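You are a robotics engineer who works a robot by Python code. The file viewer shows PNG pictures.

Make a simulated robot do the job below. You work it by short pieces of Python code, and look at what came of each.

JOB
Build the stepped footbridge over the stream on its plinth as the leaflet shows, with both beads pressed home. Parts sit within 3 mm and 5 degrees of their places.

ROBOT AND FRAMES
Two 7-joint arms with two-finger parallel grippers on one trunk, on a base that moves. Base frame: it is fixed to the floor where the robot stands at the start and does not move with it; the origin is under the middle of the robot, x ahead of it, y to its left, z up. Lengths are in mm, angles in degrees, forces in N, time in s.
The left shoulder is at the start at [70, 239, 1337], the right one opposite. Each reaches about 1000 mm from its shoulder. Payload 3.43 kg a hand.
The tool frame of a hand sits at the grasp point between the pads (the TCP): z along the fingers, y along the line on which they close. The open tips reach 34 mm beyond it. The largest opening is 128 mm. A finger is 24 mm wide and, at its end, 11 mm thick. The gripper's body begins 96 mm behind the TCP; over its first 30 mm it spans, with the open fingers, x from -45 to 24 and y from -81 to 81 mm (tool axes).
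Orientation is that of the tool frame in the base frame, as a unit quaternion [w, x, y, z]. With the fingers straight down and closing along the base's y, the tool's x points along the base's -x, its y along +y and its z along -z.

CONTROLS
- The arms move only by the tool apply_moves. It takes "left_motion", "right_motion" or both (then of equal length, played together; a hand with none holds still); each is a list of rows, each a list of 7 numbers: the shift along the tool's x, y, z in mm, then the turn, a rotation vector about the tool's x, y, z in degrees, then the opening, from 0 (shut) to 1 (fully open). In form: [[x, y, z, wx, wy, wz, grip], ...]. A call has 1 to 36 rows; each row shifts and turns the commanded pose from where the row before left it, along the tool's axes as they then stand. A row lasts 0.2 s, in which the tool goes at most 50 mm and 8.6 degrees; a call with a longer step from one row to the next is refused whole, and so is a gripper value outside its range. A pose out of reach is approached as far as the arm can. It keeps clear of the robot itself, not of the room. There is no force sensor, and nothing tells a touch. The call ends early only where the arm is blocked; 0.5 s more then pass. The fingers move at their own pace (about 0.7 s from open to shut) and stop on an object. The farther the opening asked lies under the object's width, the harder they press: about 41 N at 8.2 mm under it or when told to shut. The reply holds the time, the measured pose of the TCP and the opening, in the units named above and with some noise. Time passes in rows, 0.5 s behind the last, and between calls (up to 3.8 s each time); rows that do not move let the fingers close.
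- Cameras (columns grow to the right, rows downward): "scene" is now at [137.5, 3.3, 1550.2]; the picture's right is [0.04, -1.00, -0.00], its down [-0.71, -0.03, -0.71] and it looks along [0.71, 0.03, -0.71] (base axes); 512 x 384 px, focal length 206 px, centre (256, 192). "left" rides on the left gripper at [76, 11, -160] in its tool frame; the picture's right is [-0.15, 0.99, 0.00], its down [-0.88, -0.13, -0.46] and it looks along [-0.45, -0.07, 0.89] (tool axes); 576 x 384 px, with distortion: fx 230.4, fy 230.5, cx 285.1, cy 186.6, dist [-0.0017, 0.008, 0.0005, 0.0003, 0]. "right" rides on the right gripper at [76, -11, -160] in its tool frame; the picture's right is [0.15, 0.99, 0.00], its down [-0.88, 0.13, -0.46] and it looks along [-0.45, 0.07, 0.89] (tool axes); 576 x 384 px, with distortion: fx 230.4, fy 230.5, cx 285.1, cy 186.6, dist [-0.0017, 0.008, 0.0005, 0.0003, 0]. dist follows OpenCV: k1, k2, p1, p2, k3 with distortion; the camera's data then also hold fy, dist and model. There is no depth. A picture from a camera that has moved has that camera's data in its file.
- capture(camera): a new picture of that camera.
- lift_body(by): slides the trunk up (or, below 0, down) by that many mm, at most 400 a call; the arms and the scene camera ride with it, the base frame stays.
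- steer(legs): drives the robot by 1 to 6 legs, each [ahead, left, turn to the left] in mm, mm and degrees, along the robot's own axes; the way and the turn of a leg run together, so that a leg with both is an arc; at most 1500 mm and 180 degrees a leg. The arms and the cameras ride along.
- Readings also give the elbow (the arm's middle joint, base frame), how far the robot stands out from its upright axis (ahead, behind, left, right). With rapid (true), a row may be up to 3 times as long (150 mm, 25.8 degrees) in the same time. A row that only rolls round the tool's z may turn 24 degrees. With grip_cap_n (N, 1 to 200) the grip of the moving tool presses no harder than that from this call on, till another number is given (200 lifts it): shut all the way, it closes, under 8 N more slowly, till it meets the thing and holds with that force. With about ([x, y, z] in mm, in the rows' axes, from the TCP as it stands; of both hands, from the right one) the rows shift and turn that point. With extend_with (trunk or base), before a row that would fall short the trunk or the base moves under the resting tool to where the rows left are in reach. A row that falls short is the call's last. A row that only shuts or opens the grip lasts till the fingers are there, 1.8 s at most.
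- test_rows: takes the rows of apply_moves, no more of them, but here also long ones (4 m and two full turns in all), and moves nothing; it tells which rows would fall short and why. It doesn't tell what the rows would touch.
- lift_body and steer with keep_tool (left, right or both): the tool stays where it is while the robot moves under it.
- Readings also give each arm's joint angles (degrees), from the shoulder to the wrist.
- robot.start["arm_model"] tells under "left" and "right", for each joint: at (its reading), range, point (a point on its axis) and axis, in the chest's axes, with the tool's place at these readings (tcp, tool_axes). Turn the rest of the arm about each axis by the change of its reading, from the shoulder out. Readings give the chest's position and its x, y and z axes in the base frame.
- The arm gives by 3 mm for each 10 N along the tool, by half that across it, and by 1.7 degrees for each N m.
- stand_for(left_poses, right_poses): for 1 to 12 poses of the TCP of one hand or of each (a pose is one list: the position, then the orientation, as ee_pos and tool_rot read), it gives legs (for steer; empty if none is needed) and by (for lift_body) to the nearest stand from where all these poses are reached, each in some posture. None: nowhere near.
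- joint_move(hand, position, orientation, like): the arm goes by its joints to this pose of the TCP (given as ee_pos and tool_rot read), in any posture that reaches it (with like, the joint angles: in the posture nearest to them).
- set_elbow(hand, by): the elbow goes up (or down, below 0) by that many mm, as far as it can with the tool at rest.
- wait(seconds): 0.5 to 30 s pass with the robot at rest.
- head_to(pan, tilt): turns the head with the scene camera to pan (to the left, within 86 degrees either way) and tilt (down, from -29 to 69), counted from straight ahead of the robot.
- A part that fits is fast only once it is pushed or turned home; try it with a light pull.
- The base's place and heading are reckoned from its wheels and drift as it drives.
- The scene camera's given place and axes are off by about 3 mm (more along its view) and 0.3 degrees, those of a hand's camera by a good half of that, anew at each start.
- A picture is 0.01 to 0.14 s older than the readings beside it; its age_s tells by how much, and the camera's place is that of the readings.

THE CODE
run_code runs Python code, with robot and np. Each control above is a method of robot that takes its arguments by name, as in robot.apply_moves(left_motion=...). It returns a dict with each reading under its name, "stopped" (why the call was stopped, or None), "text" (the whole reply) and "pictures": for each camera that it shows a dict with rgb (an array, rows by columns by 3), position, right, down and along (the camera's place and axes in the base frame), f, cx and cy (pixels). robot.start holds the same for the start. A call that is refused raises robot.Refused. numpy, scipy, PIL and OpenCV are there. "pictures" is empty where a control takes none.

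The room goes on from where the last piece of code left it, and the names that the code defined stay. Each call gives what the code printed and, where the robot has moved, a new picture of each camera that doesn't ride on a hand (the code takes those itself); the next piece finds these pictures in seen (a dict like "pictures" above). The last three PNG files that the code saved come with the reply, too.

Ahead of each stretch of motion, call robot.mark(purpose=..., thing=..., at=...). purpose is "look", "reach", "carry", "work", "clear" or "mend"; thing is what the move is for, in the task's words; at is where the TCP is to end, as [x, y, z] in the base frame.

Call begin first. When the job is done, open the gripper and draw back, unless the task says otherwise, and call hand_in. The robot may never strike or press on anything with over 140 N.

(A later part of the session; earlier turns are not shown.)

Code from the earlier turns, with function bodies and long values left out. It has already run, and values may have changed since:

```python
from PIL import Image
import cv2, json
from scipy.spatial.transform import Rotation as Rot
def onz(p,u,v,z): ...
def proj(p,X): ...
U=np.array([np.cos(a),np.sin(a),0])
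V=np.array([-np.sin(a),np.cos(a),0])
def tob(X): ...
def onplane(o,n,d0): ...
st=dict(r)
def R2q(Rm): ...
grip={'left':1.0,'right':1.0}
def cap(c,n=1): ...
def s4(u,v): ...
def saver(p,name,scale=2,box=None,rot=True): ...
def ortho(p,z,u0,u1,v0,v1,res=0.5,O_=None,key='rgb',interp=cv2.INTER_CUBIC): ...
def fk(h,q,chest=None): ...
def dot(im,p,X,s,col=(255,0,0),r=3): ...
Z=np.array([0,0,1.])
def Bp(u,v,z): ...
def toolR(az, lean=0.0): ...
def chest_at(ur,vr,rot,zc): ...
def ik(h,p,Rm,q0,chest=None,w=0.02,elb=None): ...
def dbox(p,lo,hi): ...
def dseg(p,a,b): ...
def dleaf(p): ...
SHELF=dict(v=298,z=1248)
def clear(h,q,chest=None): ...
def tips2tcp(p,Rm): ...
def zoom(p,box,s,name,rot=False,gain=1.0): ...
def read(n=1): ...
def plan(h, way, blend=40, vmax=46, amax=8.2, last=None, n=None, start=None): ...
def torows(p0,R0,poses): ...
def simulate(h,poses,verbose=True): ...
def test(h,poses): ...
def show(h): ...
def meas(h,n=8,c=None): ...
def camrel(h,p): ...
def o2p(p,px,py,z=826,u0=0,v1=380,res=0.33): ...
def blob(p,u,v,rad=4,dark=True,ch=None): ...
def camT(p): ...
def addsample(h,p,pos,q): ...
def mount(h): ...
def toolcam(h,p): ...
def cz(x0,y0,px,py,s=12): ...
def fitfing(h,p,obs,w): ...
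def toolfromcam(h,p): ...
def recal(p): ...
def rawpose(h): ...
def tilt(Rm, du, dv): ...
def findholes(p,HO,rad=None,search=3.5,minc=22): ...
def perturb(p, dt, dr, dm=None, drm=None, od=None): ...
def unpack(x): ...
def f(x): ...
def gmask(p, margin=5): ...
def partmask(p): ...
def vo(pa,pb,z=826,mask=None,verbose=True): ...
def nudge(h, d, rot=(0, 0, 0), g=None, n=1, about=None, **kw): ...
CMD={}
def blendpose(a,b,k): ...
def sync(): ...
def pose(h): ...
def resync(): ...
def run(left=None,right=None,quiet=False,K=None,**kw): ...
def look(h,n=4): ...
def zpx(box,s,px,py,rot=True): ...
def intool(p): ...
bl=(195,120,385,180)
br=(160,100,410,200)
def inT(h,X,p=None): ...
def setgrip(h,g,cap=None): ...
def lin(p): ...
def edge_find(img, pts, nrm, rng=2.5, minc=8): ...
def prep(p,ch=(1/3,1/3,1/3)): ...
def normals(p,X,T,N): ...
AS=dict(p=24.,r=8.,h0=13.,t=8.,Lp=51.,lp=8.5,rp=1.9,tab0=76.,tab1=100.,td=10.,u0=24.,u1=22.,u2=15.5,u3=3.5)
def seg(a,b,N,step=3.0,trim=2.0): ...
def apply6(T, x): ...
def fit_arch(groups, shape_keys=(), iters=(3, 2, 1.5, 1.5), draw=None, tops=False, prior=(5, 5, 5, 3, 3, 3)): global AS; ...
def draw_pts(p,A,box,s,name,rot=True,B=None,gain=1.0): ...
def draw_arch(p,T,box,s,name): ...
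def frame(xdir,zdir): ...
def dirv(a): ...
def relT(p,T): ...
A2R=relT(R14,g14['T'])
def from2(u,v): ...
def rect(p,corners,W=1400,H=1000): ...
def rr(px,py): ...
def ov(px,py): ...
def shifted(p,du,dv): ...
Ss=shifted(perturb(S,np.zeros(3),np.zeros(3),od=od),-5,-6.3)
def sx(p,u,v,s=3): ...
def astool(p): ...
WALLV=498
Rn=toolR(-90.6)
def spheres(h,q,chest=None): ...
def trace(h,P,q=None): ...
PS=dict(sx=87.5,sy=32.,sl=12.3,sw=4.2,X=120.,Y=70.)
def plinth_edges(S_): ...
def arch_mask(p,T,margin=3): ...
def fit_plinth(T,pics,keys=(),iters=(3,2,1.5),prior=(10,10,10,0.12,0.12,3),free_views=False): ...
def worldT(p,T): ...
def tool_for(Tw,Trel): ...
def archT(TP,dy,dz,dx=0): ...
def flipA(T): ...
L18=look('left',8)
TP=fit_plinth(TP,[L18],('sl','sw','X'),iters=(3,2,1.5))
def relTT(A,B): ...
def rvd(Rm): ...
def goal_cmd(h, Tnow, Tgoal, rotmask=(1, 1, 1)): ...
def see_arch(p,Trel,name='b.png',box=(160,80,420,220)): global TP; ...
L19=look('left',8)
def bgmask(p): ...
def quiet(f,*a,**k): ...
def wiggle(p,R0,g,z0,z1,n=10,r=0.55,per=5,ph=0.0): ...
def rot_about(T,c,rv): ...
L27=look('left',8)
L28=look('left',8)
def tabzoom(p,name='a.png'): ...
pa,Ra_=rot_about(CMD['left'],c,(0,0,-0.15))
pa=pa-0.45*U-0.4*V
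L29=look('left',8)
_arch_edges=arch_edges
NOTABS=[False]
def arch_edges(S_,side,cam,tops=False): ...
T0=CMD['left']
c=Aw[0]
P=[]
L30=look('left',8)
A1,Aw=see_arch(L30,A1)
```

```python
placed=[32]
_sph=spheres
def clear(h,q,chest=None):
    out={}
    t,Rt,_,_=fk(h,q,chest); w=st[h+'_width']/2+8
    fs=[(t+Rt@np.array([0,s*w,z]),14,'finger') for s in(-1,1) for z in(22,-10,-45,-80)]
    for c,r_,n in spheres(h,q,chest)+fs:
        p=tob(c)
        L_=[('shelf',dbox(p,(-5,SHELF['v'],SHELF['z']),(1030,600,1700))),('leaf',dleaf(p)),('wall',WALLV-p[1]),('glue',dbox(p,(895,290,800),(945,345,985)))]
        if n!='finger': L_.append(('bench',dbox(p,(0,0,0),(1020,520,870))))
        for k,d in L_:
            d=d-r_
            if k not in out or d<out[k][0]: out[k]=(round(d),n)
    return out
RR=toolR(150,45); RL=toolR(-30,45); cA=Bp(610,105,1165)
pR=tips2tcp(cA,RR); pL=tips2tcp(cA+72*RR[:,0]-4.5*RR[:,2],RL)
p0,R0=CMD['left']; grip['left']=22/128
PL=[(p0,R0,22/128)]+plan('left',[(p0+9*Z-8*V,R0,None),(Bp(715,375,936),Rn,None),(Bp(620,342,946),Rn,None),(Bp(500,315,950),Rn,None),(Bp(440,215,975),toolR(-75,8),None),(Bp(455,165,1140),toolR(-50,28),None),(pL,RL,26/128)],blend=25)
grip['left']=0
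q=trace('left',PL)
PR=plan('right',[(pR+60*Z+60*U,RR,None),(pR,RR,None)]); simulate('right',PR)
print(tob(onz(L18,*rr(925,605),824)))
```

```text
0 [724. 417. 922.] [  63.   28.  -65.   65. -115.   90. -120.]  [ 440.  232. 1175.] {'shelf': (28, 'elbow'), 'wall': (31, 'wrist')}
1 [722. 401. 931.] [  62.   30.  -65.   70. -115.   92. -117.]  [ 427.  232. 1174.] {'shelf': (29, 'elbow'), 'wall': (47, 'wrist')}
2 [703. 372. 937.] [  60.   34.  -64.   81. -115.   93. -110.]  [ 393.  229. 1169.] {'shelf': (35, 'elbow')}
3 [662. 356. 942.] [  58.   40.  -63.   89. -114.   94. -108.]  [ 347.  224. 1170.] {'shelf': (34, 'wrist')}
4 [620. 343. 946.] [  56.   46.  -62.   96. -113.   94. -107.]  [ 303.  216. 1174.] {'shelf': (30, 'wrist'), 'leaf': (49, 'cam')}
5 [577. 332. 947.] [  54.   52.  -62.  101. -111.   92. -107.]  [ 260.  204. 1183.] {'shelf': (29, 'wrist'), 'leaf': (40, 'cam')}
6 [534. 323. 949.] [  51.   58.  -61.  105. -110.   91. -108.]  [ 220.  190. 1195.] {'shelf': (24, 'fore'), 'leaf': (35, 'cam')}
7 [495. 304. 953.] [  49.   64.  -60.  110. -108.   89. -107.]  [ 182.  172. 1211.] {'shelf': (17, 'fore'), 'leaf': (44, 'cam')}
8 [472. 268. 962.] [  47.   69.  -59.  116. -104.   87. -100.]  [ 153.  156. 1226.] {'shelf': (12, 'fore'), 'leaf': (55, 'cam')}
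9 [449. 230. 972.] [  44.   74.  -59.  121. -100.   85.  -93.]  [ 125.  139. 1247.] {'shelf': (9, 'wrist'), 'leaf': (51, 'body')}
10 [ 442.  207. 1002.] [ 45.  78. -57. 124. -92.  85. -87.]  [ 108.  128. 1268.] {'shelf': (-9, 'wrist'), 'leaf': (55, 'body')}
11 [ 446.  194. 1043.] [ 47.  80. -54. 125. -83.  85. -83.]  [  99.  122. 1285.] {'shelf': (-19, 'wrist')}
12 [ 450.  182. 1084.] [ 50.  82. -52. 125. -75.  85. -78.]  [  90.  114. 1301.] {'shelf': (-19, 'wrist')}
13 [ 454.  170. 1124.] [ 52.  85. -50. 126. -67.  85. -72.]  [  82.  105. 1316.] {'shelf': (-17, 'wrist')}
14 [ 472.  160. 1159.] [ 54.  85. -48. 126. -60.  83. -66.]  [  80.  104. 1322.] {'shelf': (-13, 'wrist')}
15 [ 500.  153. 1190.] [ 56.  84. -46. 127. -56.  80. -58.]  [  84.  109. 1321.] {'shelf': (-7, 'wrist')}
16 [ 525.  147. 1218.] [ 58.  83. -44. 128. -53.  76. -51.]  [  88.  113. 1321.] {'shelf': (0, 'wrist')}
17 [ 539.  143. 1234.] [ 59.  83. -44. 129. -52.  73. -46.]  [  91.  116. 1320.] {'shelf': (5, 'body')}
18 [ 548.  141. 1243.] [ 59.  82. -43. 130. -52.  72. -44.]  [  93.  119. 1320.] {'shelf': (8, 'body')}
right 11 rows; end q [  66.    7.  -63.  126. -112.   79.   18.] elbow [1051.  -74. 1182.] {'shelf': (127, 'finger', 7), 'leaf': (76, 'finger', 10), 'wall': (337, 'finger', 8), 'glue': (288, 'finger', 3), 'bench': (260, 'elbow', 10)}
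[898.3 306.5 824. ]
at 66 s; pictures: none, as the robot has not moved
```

```python
print('glue tip',tob(onplane(sx(Ss,874,384),U,905)))
def clear(h,q,chest=None):
    out={}
    t,Rt,_,_=fk(h,q,chest); w=st[h+'_width']/2+8
    fs=[(t+Rt@np.array([0,s*w,z]),14,'finger') for s in(-1,1) for z in(22,-10,-45,-80)]
    for c,r_,n in spheres(h,q,chest)+fs:
        p=tob(c)
        L_=[('shelf',dbox(p,(-5,SHELF['v'],SHELF['z']),(1030,600,1700))),('leaf',dleaf(p)),('wall',WALLV-p[1]),('glue',dbox(p,(878,280,800),(932,335,980)))]
        if n!='finger': L_.append(('bench',dbox(p,(0,0,0),(1020,520,870))))
        for k,d in L_:
            d=d-r_
            if k not in out or d<out[k][0]: out[k]=(round(d),n)
    return out
cA=Bp(650,35,1130)
pR=tips2tcp(cA,RR); pL=tips2tcp(cA+72*RR[:,0]-4.5*RR[:,2],RL)
grip['left']=22/128
PL=[(p0,R0,22/128)]+plan('left',[(p0+9*Z-8*V,R0,None),(Bp(715,375,934),Rn,None),(Bp(620,342,940),Rn,None),(Bp(490,315,942),Rn,None),(Bp(425,215,950),Rn,None),(Bp(425,135,1000),toolR(-72,6),None),(Bp(470,90,1140),toolR(-50,25),None),(pL,RL,26/128)],blend=25)
grip['left']=0
q=trace('left',PL)
PR=plan('right',[(pR,RR,None)],n=len(PL)); simulate('right',PR)
print(robot.test_rows(left_motion=torows(*pose('left'),PL),right_motion=torows(*pose('right'),PR))['text'])
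```

```text
glue tip [905.  297.1 933.3]
0 [724. 417. 922.] [  63.   28.  -65.   65. -115.   90. -120.]  [ 440.  232. 1175.] {'shelf': (28, 'elbow'), 'wall': (31, 'wrist')}
1 [722. 401. 930.] [  62.   30.  -65.   71. -115.   92. -116.]  [ 426.  232. 1174.] {'shelf': (30, 'elbow'), 'wall': (48, 'wrist')}
2 [701. 371. 935.] [  60.   35.  -64.   81. -115.   93. -110.]  [ 391.  229. 1168.] {'shelf': (37, 'elbow')}
3 [658. 355. 938.] [  58.   41.  -63.   89. -114.   94. -108.]  [ 344.  223. 1168.] {'shelf': (38, 'wrist'), 'leaf': (59, 'cam')}
4 [615. 341. 940.] [  55.   47.  -63.   96. -113.   93. -107.]  [ 299.  214. 1173.] {'shelf': (36, 'wrist'), 'leaf': (46, 'cam')}
5 [571. 332. 941.] [  53.   53.  -62.  101. -112.   92. -108.]  [ 255.  202. 1182.] {'shelf': (34, 'fore'), 'leaf': (37, 'cam')}
6 [526. 322. 941.] [  50.   59.  -61.  105. -110.   89. -109.]  [ 214.  186. 1195.] {'shelf': (28, 'fore'), 'leaf': (34, 'cam')}
7 [485. 305. 943.] [  48.   65.  -61.  110. -109.   87. -109.]  [ 174.  167. 1212.] {'shelf': (23, 'fore'), 'leaf': (48, 'cam')}
8 [459. 267. 946.] [  45.   70.  -61.  118. -109.   84. -106.]  [ 143.  149. 1229.] {'shelf': (29, 'fore'), 'leaf': (52, 'body')}
9 [435. 229. 949.] [  42.   76.  -61.  125. -110.   81. -102.]  [ 115.  129. 1250.] {'shelf': (39, 'wrist'), 'leaf': (32, 'body')}
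10 [425. 191. 965.] [  41.   79.  -61.  131. -108.   81.  -94.]  [  99.  117. 1268.] {'shelf': (50, 'wrist'), 'leaf': (33, 'body')}
11 [425. 157. 986.] [  41.   81.  -60.  136. -104.   81.  -83.]  [  90.  111. 1281.] {'leaf': (37, 'body')}
12 [ 430.  131. 1014.] [ 43.  83. -59. 140. -98.  81. -75.]  [  84.  105. 1294.] {'leaf': (51, 'body')}
13 [ 442.  118. 1053.] [ 46.  85. -55. 141. -87.  82. -70.]  [  81.  103. 1306.] {}
14 [ 455.  105. 1092.] [ 49.  86. -52. 141. -78.  81. -64.]  [  77.  100. 1317.] {}
15 [ 468.   93. 1130.] [ 52.  86. -49. 141. -69.  81. -58.]  [  75.   97. 1325.] {}
16 [ 496.   86. 1155.] [ 54.  85. -47. 141. -64.  77. -52.]  [  81.  105. 1322.] {}
17 [ 530.   80. 1175.] [ 56.  82. -46. 141. -62.  73. -44.]  [  91.  116. 1313.] {}
18 [ 560.   75. 1192.] [ 56.  80. -46. 142. -62.  68. -37.]  [ 101.  127. 1306.] {}
19 [ 578.   73. 1202.] [ 57.  79. -45. 142. -62.  65. -33.]  [ 108.  134. 1301.] {}
20 [ 588.   71. 1208.] [ 57.  78. -45. 143. -63.  63. -30.]  [ 112.  138. 1298.] {}
  ik short 6 1.2 [ 48.  45. -50. 144. -99.  72.  -5.]
  ik short 7 1.9 [  50.   43.  -52.  144. -100.   72.   -2.]
  ik short 8 2.2 [  52.   41.  -55.  144. -101.   72.    1.]
  ik short 9 1.9 [  54.   39.  -57.  144. -103.   72.    3.]
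  ik short 10 1.2 [  55.   37.  -58.  144. -104.   72.    6.]
right 21 rows; end q [  61.   16.  -64.  139. -114.   80.   20.] elbow [1096. -129. 1150.] {'shelf': (218, 'finger', 20), 'leaf': (101, 'finger', 20), 'wall': (407, 'finger', 20), 'glue': (284, 'finger', 8), 'bench': (253, 'fore', 20)}
every row is in reach
at 66 s; pictures: scene
```

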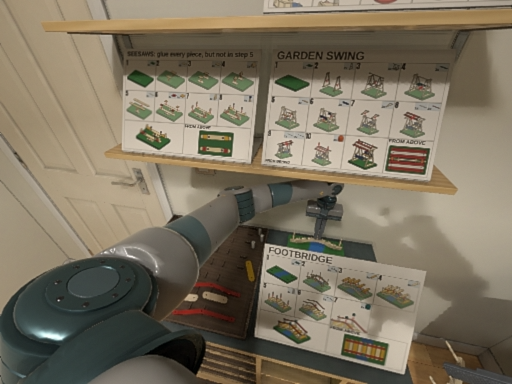

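```python
robot.mark(purpose="clear",thing="first arch",at=list(Bp(715,372,934)))
grip['left']=22/128
PL=[(p0,R0,22/128)]+plan('left',[(p0+9*Z-8*V,R0,None),(Bp(715,372,934),Rn,None)],blend=10,last=20)
run(left=PL,K=0.5)
L31=look('left',8); saver(L31,'a.png')
def see_built(p,name='b.png',box=(140,110,440,300),s=5):
    global TP
    p['mask']=np.full((384,576),255,np.uint8)
    for y in placed: p['mask']&=arch_mask(p,archT(TP,y,0),2)
    TP=fit_plinth(TP,[p],(),iters=(3,2,1.5)); B=[]
    for y in placed:
        q=dict(p); q['tops']=True; q['ch']=(1,0,0); g=dict(T=archT(TP,y,0),pics=[q]); fit_arch([g],(),iters=(2,1.5,1.5),prior=(2,2,2,2,1,1))
        rel=relTT(TP,g['T'])
        with np.printoptions(precision=2): print('arch',y,rel[0],rvd(rel[1]))
        o,Ra=g['T']; cam=Ra.T@(p['position']-o); B.append(proj(p,arch_edges(AS,np.sign(cam[1]),cam,True)[0]@Ra.T+o))
    draw_pts(p,proj(p,plinth_edges(PS)[0]@TP[1].T+TP[0]),box,s,name,gain=1.3,B=np.vstack(B))
see_built(L31)
```

```text
left err [0.66 1.4  1.03] [-0.05  0.05  0.1 ] w 21.7 t 67.4
left tcp [715.3 372.7 934.5] tips [715.3 372.7 900.5] w 21.7 q [  61.   33.  -65.   80. -115.   93. -110.] elbow [ 405.  230. 1172.] {'shelf': (34, 'elbow'), 'leaf': (75, 'cam'), 'wall': (80, 'wrist'), 'glue': (106, 'body'), 'bench': (164, 'body')}
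plinth n [88] med 0.09 [724.01 387.28 842.43] yaw -0.83 sd [0.08 0.06 0.14 0.1  0.1  0.04] 
n [90] med 0.08909866460762098 bias [0.14] sd [0.09 0.19 0.25 0.25 0.09 0.05]
arch 32 [ 0.16 31.34  0.55] [-0.11  0.08  0.04]
at 67 s; pictures: scene, a.png, b.png
```

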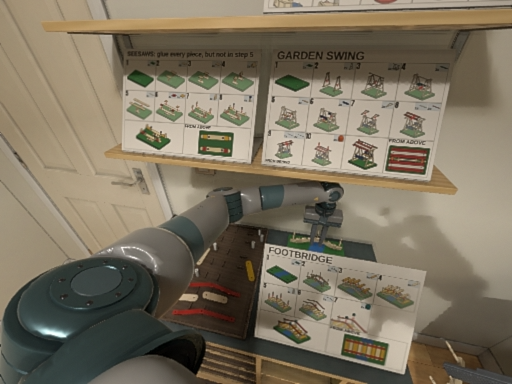

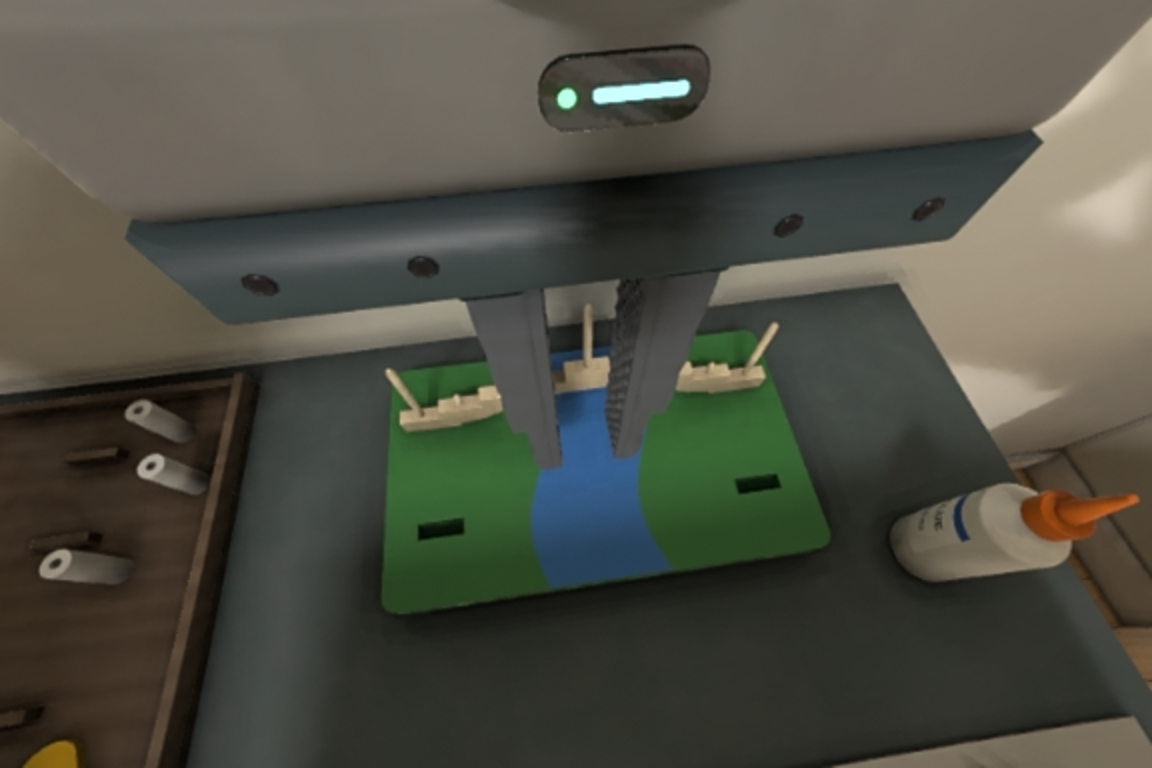

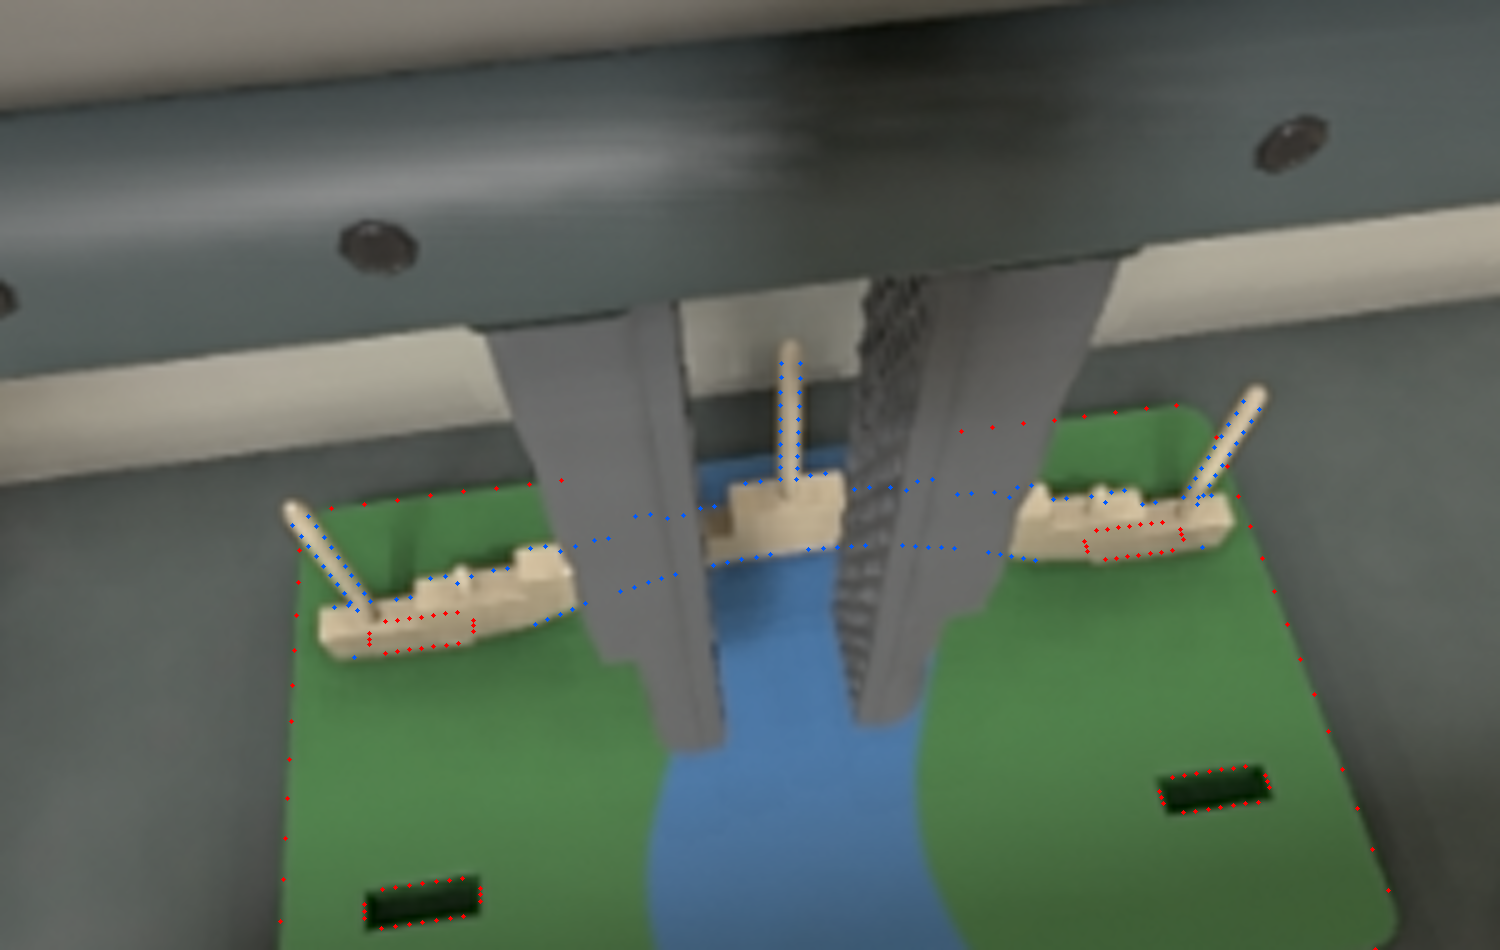

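```python
cA=Bp(660,52,1130)
pR=tips2tcp(cA,RR); pL=tips2tcp(cA+72*RR[:,0]-4.8*RR[:,2],RL)
robot.mark(purpose="reach",thing="second arch, by its middle post",at=list(pL+68*RL[:,2]))
PL=plan('left',[(Bp(620,342,940),Rn,None),(Bp(490,315,942),Rn,None),(Bp(425,215,950),Rn,None),(Bp(425,140,1000),toolR(-72,6),None),(Bp(475,100,1140),toolR(-50,25),None),(pL,RL,26/128)],blend=25)
PR=plan('right',[(Bp(800,15,1140),RR,None),(pR,RR,None)],n=len(PL))
simulate('left',PL); simulate('right',PR)
t=robot.test_rows(left_motion=torows(*pose('left'),PL),right_motion=torows(*pose('right'),PR))['text']; print(t)
if t.startswith('every'):
    run(left=PL,right=PR)
    L32=look('left',6); R32=look('right',6); saver(L32,'a.png',2); saver(R32,'b.png',2)
```

```text
left 19 rows; end q [ 59.  75. -46. 140. -63.  65. -30.] elbow [ 125.  149. 1291.] {'shelf': (22, 'fore', 5), 'leaf': (32, 'body', 7), 'wall': (85, 'wrist', 0), 'glue': (121, 'body', 0), 'bench': (165, 'body', 0)}
right 19 rows; end q [  58.   16.  -60.  136. -112.   82.   15.] elbow [1091. -134. 1134.] {'shelf': (202, 'finger', 18), 'leaf': (86, 'finger', 17), 'wall': (390, 'finger', 18), 'glue': (254, 'finger', 9), 'bench': (238, 'fore', 18)}
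every row is in reach
left err [-1.37  0.03 -0.2 ] [-0.02 -0.19 -0.18] w 25.5 t 72.4
left tcp [ 597.2   87.8 1208.2] tips [ 618.1   75.7 1184.2] w 25.5 q [ 54.  74. -41. 140. -64.  65. -30.] elbow [ 130.  149. 1287.] {'shelf': (50, 'fore'), 'leaf': (122, 'finger'), 'wall': (268, 'fore'), 'glue': (372, 'finger'), 'bench': (348, 'upper')}
right err [-0.61  0.97  1.41] [-0.11  0.1  -0.01] w 98.6 t 72.4
right tcp [ 680.5   40.6 1154.9] tips [ 659.6   52.6 1130.9] w 98.6 q [  58.   16.  -60.  136. -113.   82.   15.] elbow [1092. -136. 1133.] {'shelf': (202, 'finger'), 'leaf': (88, 'finger'), 'wall': (390, 'finger'), 'glue': (295, 'finger'), 'bench': (240, 'fore')}
at 72 s; pictures: scene, a.png, b.png
```

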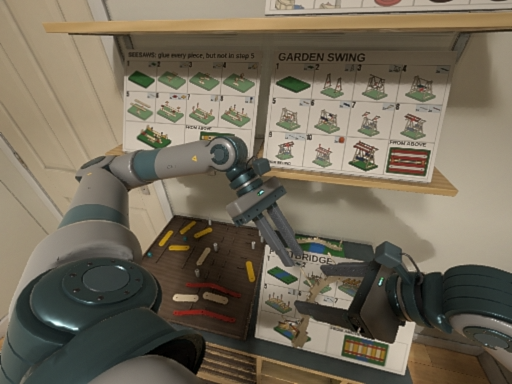

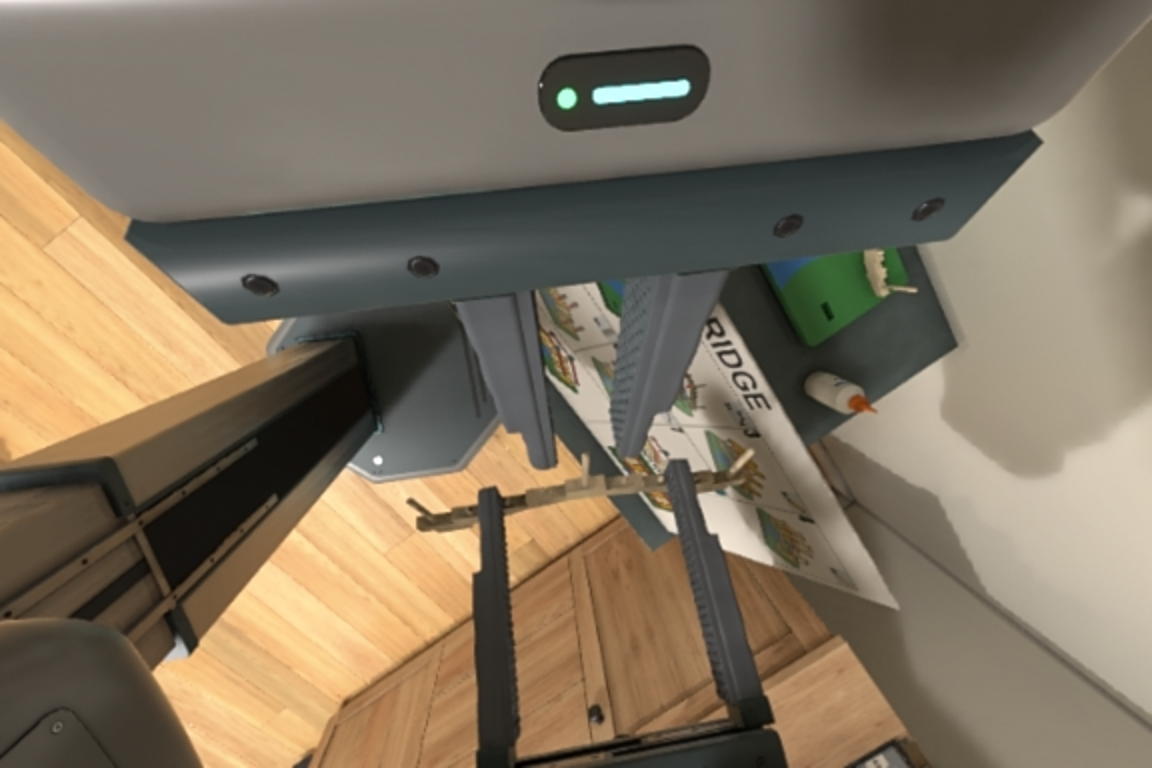

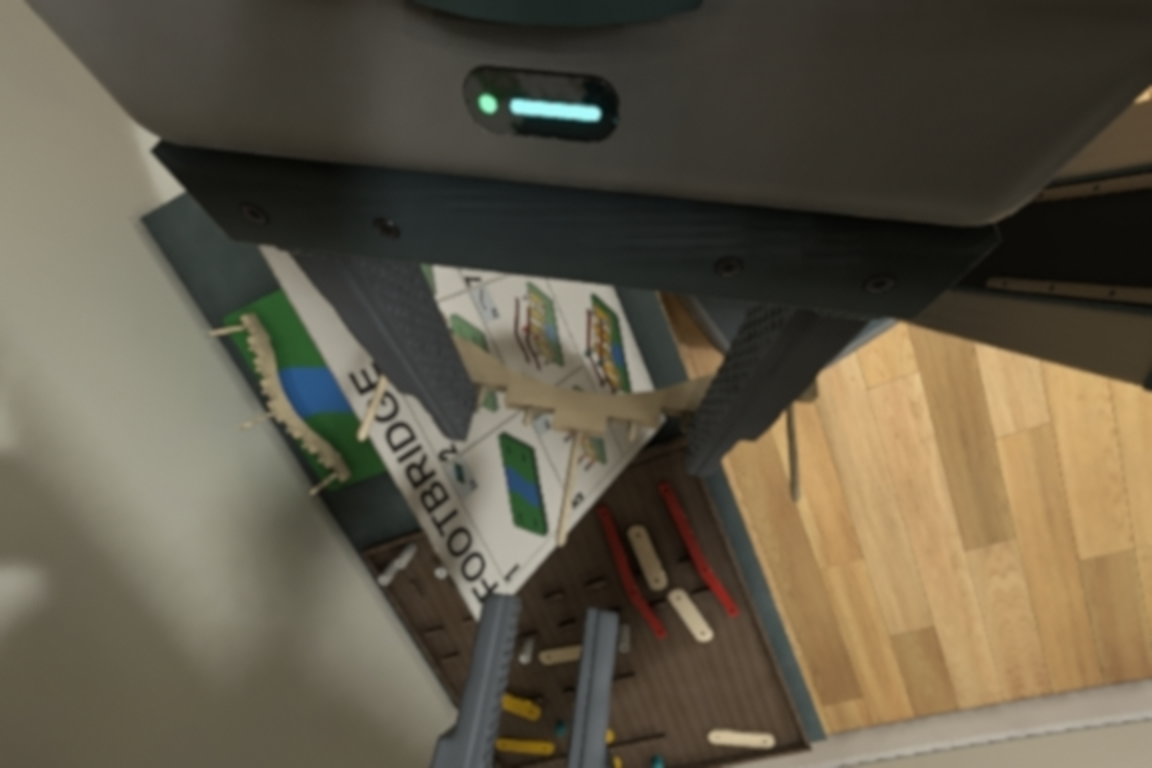

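```python
NOTABS[0]=False
Aw2=worldT(R32,A2R)
Tl=relT(L32,Aw2)
with np.printoptions(precision=3): print(Tl)
posts=np.array([[0,0,93],[0,0,44],[96,0,61],[-96,0,61],[96,0,12],[-96,0,12],[24,0,44],[-24,0,44]],float)
draw_pts(L32,proj(L32,posts@Aw2[1].T+Aw2[0]),bl,8,'a.png')
draw_pts(R32,proj(R32,posts@Aw2[1].T+Aw2[0]),br,6,'b.png')
```

```text
(array([  0.844,  -1.018, 148.142]), array([[-0.003, -1.   ,  0.001],
       [-1.   ,  0.003, -0.   ],
       [ 0.   , -0.001, -1.   ]]))
at 72 s; pictures: a.png, b.png
```

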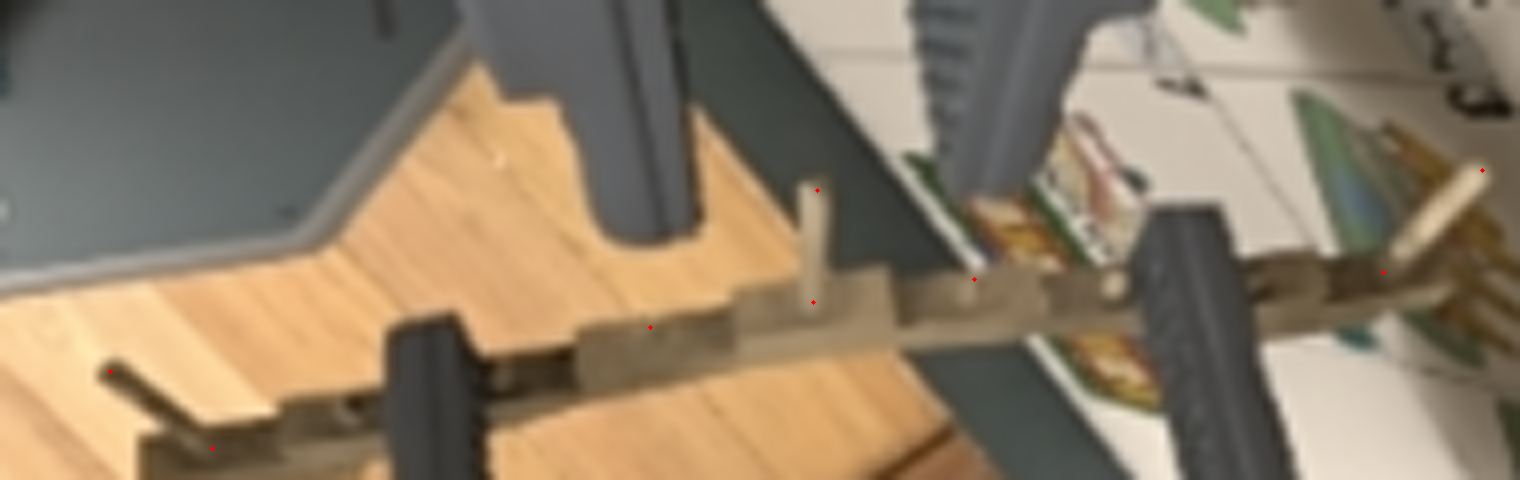

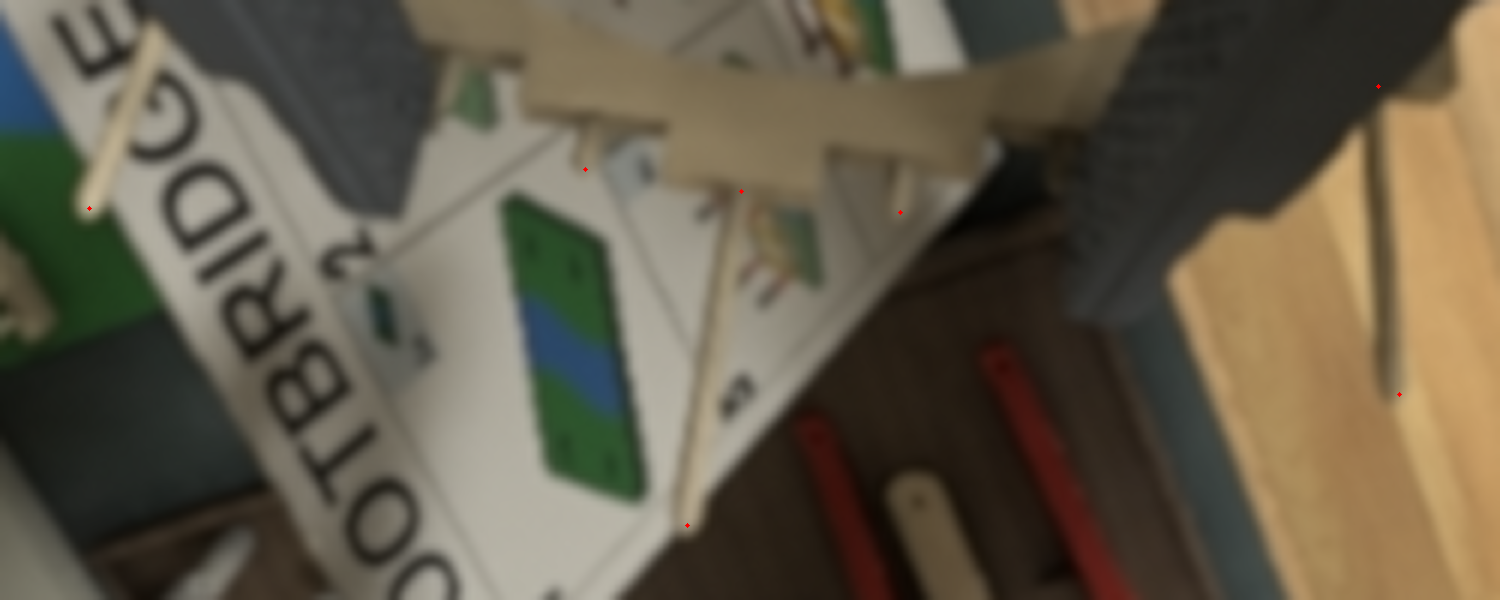

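```python
p0,R0=CMD['left']; p1=p0+R0@np.array([0.3,-0.5,66.3])
P=plan('left',[(p1,R0,14/128)],last=6); P=P+[(p1,R0,0.0)]
run(left=P,K=0)
L33=look('left',4); R33=look('right',4); zoom(L33,(170,110,410,230),6,'a.png',True); zoom(R33,(160,60,410,200),6,'b.png',True)
```

```text
left err [ 0.38 -0.75  0.76] [ 0.01 -0.09  0.  ] w 2.6 t 74.5
left tcp [ 638.3   64.6 1161.6] tips [ 659.1   52.5 1137.7] w 2.6 q [ 53.  67. -47. 143. -77.  63. -20.] elbow [ 168.  172. 1240.] {'shelf': (26, 'fore'), 'leaf': (113, 'body'), 'wall': (243, 'fore'), 'glue': (342, 'finger'), 'bench': (305, 'upper')}
at 75 s; pictures: scene, a.png, b.png
```

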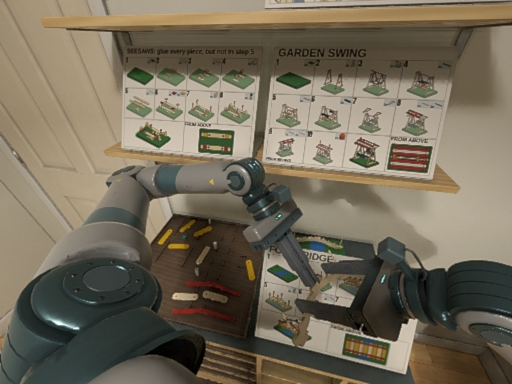

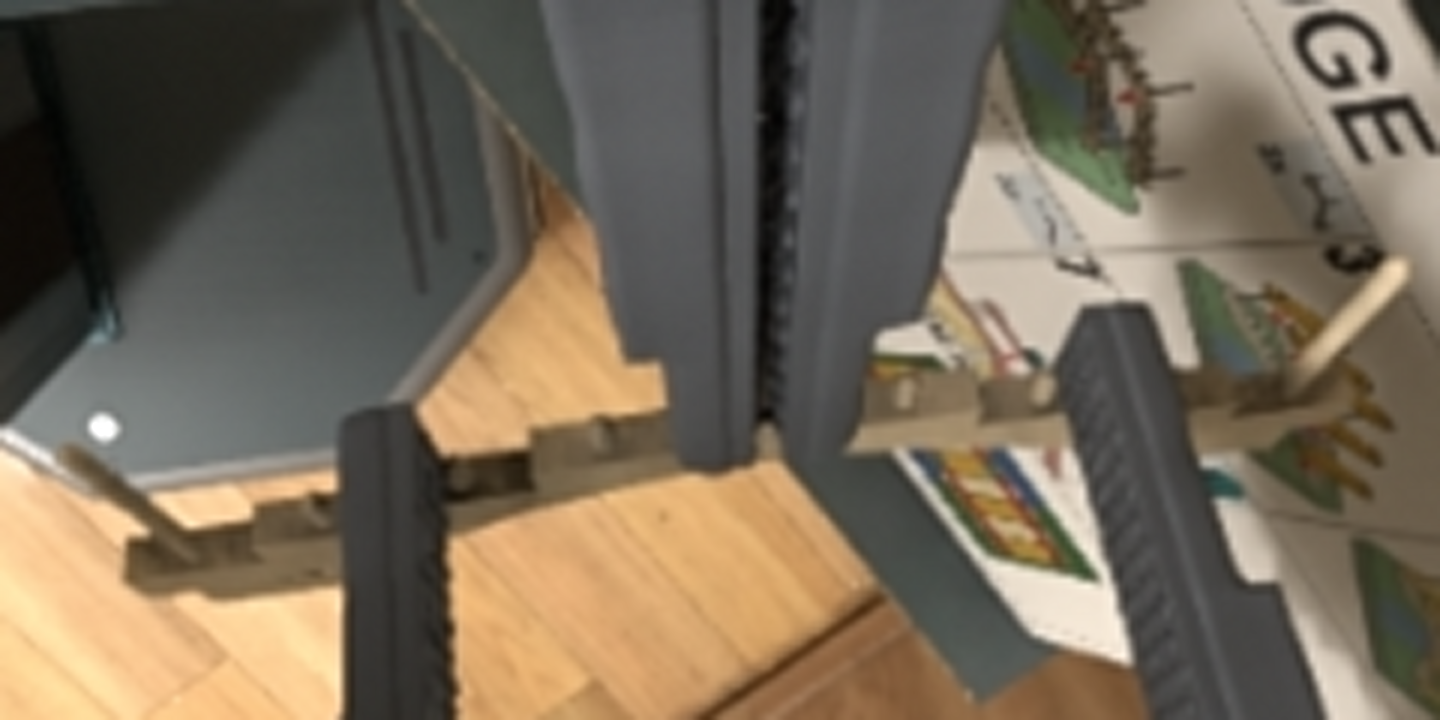

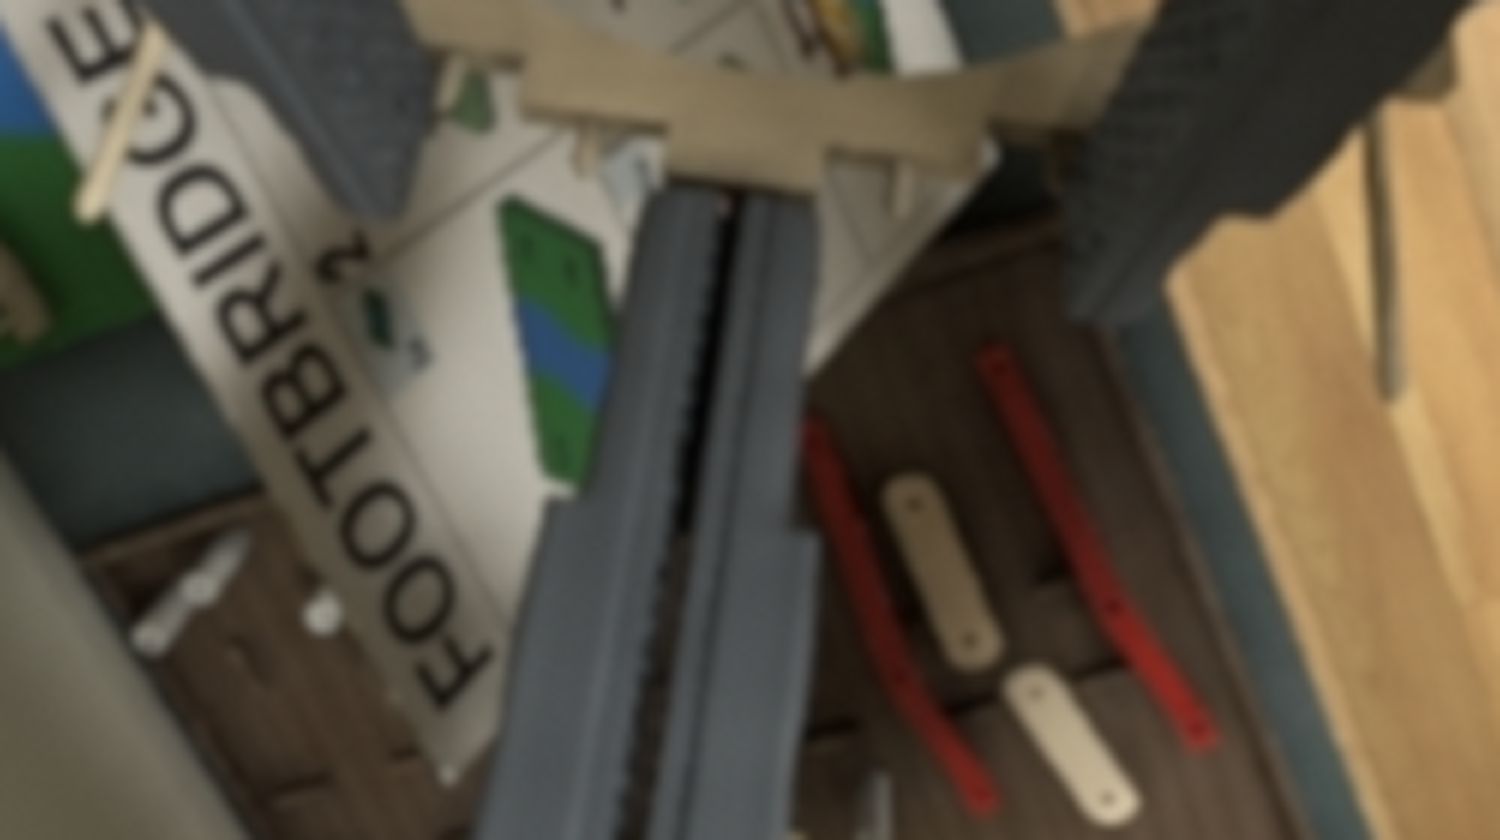

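```python
robot.mark(purpose="clear",thing="second arch",at=list(Bp(850,-45,1180)))
p0,R0=CMD['right']; grip['right']=112/128
P=[(p0,R0,112/128)]+plan('right',[(p0-55*R0[:,2],R0,None),(Bp(850,-45,1180),R0,None)],blend=25)
run(right=P)
PAY=[]
_clear=clear
def clear(h,q,chest=None):
    out=_clear(h,q,chest)
    if h=='left' and PAY:
        t,Rt,_,_=fk(h,q,chest); X=[tob(t+Rt@np.array(a,float)) for a in PAY]
        out['pay-leaf']=(round(min(dleaf(p) for p in X)),'load')
    return out
PAY[:]=[(0,y,z) for y in(-108,108) for z in(20,92)]
A2=(np.array([0,0,82.]),A1[1]); 
p1,R1_=tool_for(archT(TP,-36,24),(A2[0],frame(np.array([0,-1.,0]),np.array([0,0,-1.])))); print(tob(p1))
robot.mark(purpose="carry",thing="second arch, into the plinth's near slots",at=list(Bp(724,355,924)))
PL=plan('left',[(Bp(590,65,1200),toolR(-32,38),None),(Bp(440,95,1200),toolR(-48,15),None),(Bp(392,140,1080),toolR(-72,3),None),(Bp(392,185,985),Rn,None),(Bp(415,235,958),Rn,None),(Bp(478,308,950),Rn,None),(Bp(530,330,950),Rn,None),(Bp(630,343,950),R1_,None),(p1,R1_,None)],blend=25,last=8)
q=trace('left',PL); test('left',PL)
```

```text
right err [ 0.76  0.55 -0.26] [-0.06  0.08  0.05] w 112.7 t 77.3
right tcp [ 850.5  -44.7 1179.8] tips [ 829.6  -32.7 1155.8] w 112.7 q [ 54.  44. -40. 142. -87.  78.  -3.] elbow [1208. -314. 1164.] {'shelf': (265, 'finger'), 'leaf': (169, 'finger'), 'wall': (470, 'finger'), 'glue': (311, 'finger'), 'bench': (355, 'body')}
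[723.3 351.6 948.5]
0 [ 623.   65. 1174.] [ 55.  68. -46. 143. -73.  66. -21.]  [ 158.  170. 1252.] {'shelf': (28, 'fore')}
1 [ 591.   66. 1195.] [ 60.  71. -44. 144. -67.  72. -22.]  [ 144.  164. 1275.] {'shelf': (34, 'fore')}
2 [ 547.   74. 1200.] [ 62.  76. -42. 143. -63.  79. -29.]  [ 123.  148. 1295.] {'shelf': (50, 'fore')}
3 [ 504.   82. 1200.] [ 62.  80. -41. 143. -61.  86. -36.]  [ 102.  130. 1312.] {'pay-leaf': (55, 'load')}
4 [ 460.   91. 1200.] [ 63.  84. -41. 143. -61.  92. -44.]  [  82.  108. 1328.] {'pay-leaf': (46, 'load')}
5 [ 432.  103. 1179.] [ 60.  88. -43. 143. -66.  94. -54.]  [  68.   90. 1336.] {'pay-leaf': (31, 'load')}
6 [ 417.  117. 1142.] [ 56.  90. -47. 144. -74.  91. -64.]  [  62.   81. 1339.] {'pay-leaf': (23, 'load')}
7 [ 402.  130. 1106.] [ 52.  91. -51. 144. -83.  88. -74.]  [  57.   75. 1340.] {'pay-leaf': (35, 'load')}
8 [ 392.  146. 1067.] [ 48.  91. -55. 142. -93.  85. -82.]  [  58.   75. 1335.] {'pay-leaf': (43, 'load')}
9 [ 392.  166. 1026.] [  44.   89.  -59.  139. -100.   81.  -92.]  [  64.   84. 1320.] {'pay-leaf': (41, 'load')}
10 [395. 188. 987.] [  42.   86.  -61.  134. -106.   79. -100.]  [  74.   95. 1300.] {'shelf': (50, 'wrist'), 'pay-leaf': (38, 'load')}
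11 [411. 224. 964.] [  43.   80.  -62.  127. -107.   80. -104.]  [  93.  114. 1272.] {'shelf': (32, 'wrist'), 'leaf': (53, 'body'), 'pay-leaf': (22, 'load')}
12 [437. 260. 955.] [  45.   74.  -61.  120. -107.   83. -106.]  [ 121.  136. 1245.] {'shelf': (22, 'wrist'), 'leaf': (53, 'body'), 'pay-leaf': (36, 'load')}
13 [467. 295. 951.] [  48.   68.  -61.  113. -107.   86. -108.]  [ 154.  158. 1224.] {'shelf': (17, 'fore')}
14 [505. 319. 950.] [  51.   62.  -62.  108. -108.   89. -109.]  [ 192.  179. 1206.] {'shelf': (19, 'fore'), 'leaf': (45, 'cam')}
15 [549. 332. 950.] [  54.   56.  -63.  103. -109.   91. -108.]  [ 233.  198. 1193.] {'shelf': (23, 'fore'), 'leaf': (40, 'cam')}
16 [594. 338. 950.] [  56.   50.  -63.   99. -111.   93. -107.]  [ 275.  212. 1183.] {'shelf': (26, 'wrist'), 'leaf': (45, 'cam')}
17 [640. 344. 950.] [  58.   44.  -64.   94. -112.   94. -106.]  [ 319.  222. 1176.] {'shelf': (26, 'wrist'), 'leaf': (50, 'cam')}
18 [679. 347. 949.] [  60.   39.  -65.   90. -113.   95. -106.]  [ 357.  228. 1173.] {'shelf': (27, 'wrist'), 'leaf': (53, 'cam')}
19 [702. 350. 949.] [  61.   36.  -66.   87. -113.   95. -106.]  [ 380.  231. 1172.] {'shelf': (27, 'wrist'), 'leaf': (55, 'cam')}
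20 [715. 351. 949.] [  62.   34.  -66.   85. -113.   95. -106.]  [ 394.  231. 1172.] {'shelf': (28, 'wrist'), 'leaf': (56, 'cam')}
21 [723. 352. 949.] [  62.   33.  -66.   84. -114.   95. -106.]  [ 402.  232. 1172.] {'shelf': (28, 'wrist'), 'leaf': (57, 'cam')}
every row is in reach
at 77 s; pictures: scene
```

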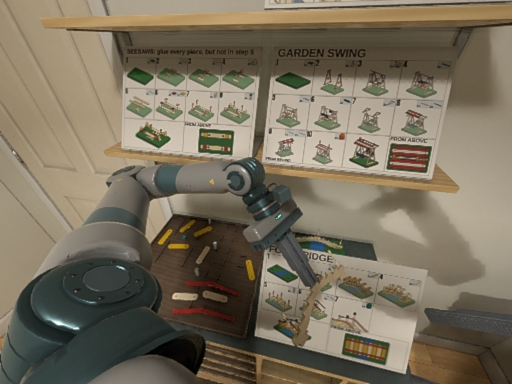

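```python
PL=plan('left',[(Bp(590,72,1200),toolR(-32,38),None),(Bp(435,105,1205),toolR(-48,15),None),(Bp(388,150,1080),toolR(-72,3),None),(Bp(390,190,985),Rn,None),(Bp(412,238,958),Rn,None)],blend=25,last=20)
run(left=PL)
L34=look('left',6)
Tt=astool(L34); Tt['tops']=True; g=dict(T=(np.array([0,0,82.]),frame(np.array([0,-1.,0]),np.array([0,0,-1.]))),pics=[Tt]); fit_arch([g],(),iters=(3,2,1.5,1.5),prior=(3,3,3,1,1,3)); A2=g['T']
with np.printoptions(precision=3): print(A2)
draw_arch(Tt,A2,(170,110,410,200),6,'b.png')
p1,R1_=tool_for(archT(TP,-32,17),A2); print(tob(p1))
PL=plan('left',[(Bp(478,308,950),Rn,None),(Bp(530,330,950),Rn,None),(Bp(630,345,950),R1_,None),(p1+8*Z-6*U,R1_,None),(p1,R1_,None)],blend=22,last=4)
q,w=simulate('left',PL)
```

```text
left err [ 0.2  -1.6  -1.77] [-0.07 -0.05  0.12] w 2.6 t 80.7
left tcp [412.1 237.  956.9] tips [412.1 237.  922.9] w 2.6 q [  40.   78.  -60.  124. -108.   80. -105.] elbow [ 104.  118. 1264.] {'shelf': (29, 'wrist'), 'leaf': (56, 'body'), 'wall': (215, 'wrist'), 'glue': (397, 'body'), 'bench': (185, 'body'), 'pay-leaf': (25, 'load')}
n [109] med 0.1161357870461146 bias [0.07] sd [0.1  0.09 0.26 0.13 0.2  0.07]
(array([ 0.008, -0.324, 81.53 ]), array([[-0.011, -1.   ,  0.003],
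       [-1.   ,  0.011, -0.002],
       [ 0.002, -0.003, -1.   ]]))
[722.9 355.8 941. ]
left 12 rows; end q [  61.   32.  -65.   82. -115.   94. -108.] elbow [ 405.  228. 1169.] {'shelf': (18, 'fore', 2), 'leaf': (42, 'cam', 3), 'wall': (95, 'wrist', 9), 'glue': (102, 'body', 11), 'bench': (169, 'body', 11), 'pay-leaf': (29, 'load', 0)}
at 81 s; pictures: scene, b.png
```

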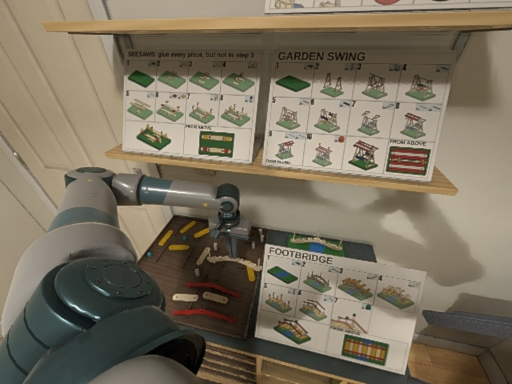

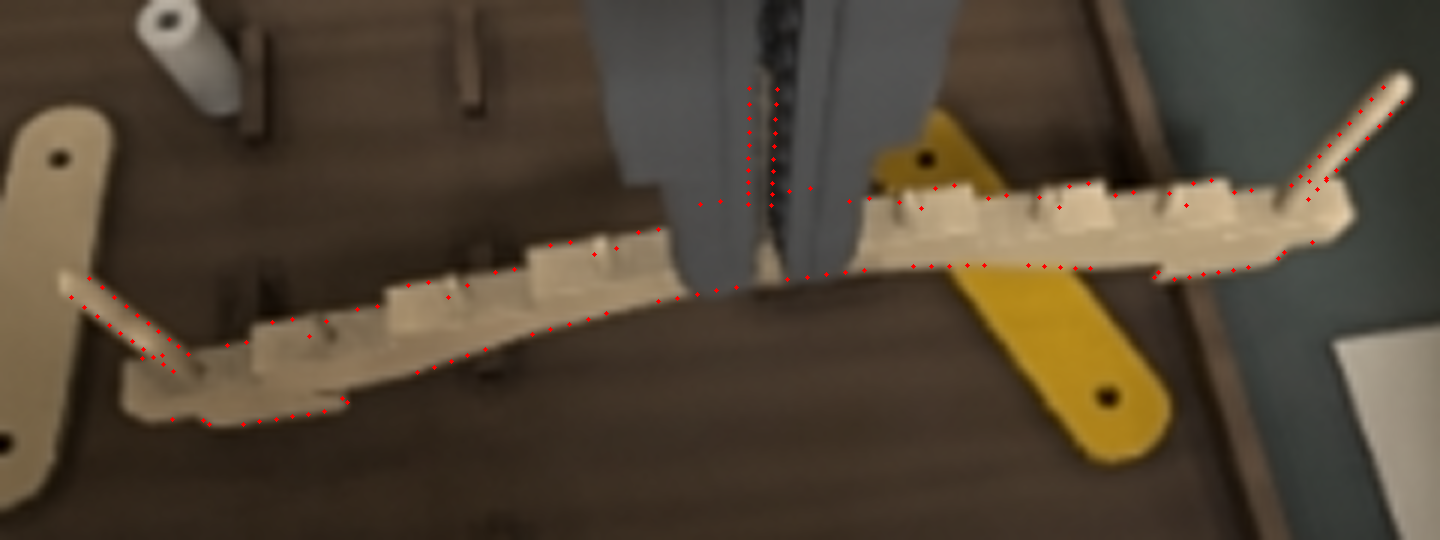

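```python
PS['Yn']=70.; PS['Xl']=PS['X']
def plinth_edges(S_):
    E=[]
    def add(a,b,N,n,kind=0,tr=0.2):
        a=np.array(a,float);b=np.array(b,float);T=(b-a)/np.linalg.norm(b-a)
        for s in np.linspace(tr,1-tr,n): E.append((a+(b-a)*s,T,np.array(N,float),kind))
    for sx_ in(-1,1):
        for sy_ in(-1,1):
            cx,cy=sx_*S_['sx'],sy_*S_['sy']
            for s in(-1,1):
                add((cx-S_['sl'],cy+s*S_['sw'],0),(cx+S_['sl'],cy+s*S_['sw'],0),(0,-s,0),7,0,0.15)
                add((cx+s*S_['sl'],cy-S_['sw'],0),(cx+s*S_['sl'],cy+S_['sw'],0),(-s,0,0),3,0,0.33)
    for s in(-1,1):
        X_=S_['X'] if s>0 else -S_['Xl']; Y_=S_['Y'] if s>0 else -S_['Yn']
        add((X_,-70,0),(X_,70,0),(s,0,0),24,1,0.08)
        for a_,b_ in((-118,-40),(40,118)): add((a_,Y_,0),(b_,Y_,0),(0,s,0),12,1,0.12)
    return [np.array([e[i] for e in E]) for i in range(4)]
_prep=prep
def prep(p,ch=(1/3,1/3,1/3)):
    if ch==(0.1,0.9,0): ch=(-0.35,1.2,-0.5)
    return _prep(p,ch)
TPx=fit_plinth(TP,[L18,L19,L31,L30],('X','Xl','Y','Yn','sl','sw'),iters=(2,1.5,1.5),free_views=True); print({k:round(float(v),2) for k,v in PS.items()})
def tilted(T,rv): return T[0],Rot.from_rotvec(np.radians(T[1]@np.array(rv,float))).as_matrix()@T[1]
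TP=TPx
p1,R1_=tool_for(tilted(archT(TP,-32,16),(0,-1.0,0)),A2)
PL=plan('left',[(Bp(478,308,950),Rn,None),(Bp(530,330,950),Rn,None),(Bp(630,345,950),R1_,None),(p1+9*Z-2*U,R1_,None),(p1,R1_,None)],blend=12,last=3)
run(left=PL+[PL[-1]]*2)
L35=look('left',8); A2,Aw=see_arch(L35,A2,box=(160,100,420,260))
```

```text
plinth n [122, 124, 118, 128] med 0.06 [723.69 386.97 842.48] yaw -0.79 sd [0.37 0.37 0.33 0.09 0.07 0.04] [-0.27  0.65 -0.51  0.03  0.02 -0.01  0.22 -0.58  0.47 -0.05 -0.03 -0.01
 -0.33 -0.04 -0.04 -0.    0.02  0.02  0.39  0.03  0.06  0.01 -0.01  0.  ]
{'sx': 88.0, 'sy': 32.0, 'sl': 12.23, 'sw': 4.12, 'X': 117.97, 'Y': 69.9, 'Yn': 70.14, 'Xl': 117.92}
left err [-1.61  1.75  0.86] [-0.02  0.12  0.25] w 2.6 t 84.6
left tcp [720.3 356.4 940.5] tips [721.  356.2 906.5] w 2.6 q [  60.   33.  -64.   83. -115.   94. -108.] elbow [ 398.  230. 1167.] {'shelf': (34, 'wrist'), 'leaf': (60, 'cam'), 'wall': (96, 'wrist'), 'glue': (106, 'body'), 'bench': (169, 'body'), 'pay-leaf': (129, 'load')}
n [109] med 0.07679198264531933 bias [0.09] sd [0.1  0.09 0.25 0.12 0.2  0.07]
plinth n [83] med 0.155 [722.68 386.77 842.08] yaw -0.7 sd [0.13 0.14 0.18 0.11 0.11 0.07] 
in hand [ 0.01  0.27 81.72] [ 0.22  0.16 -0.14] | on plinth [ -1.45 -29.98  17.23] [-0.52 -1.2   0.31] tabs [-89.24 -30.55   5.9 ] [ 86.72 -29.57   9.56]
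at 85 s; pictures: scene, b.png
```

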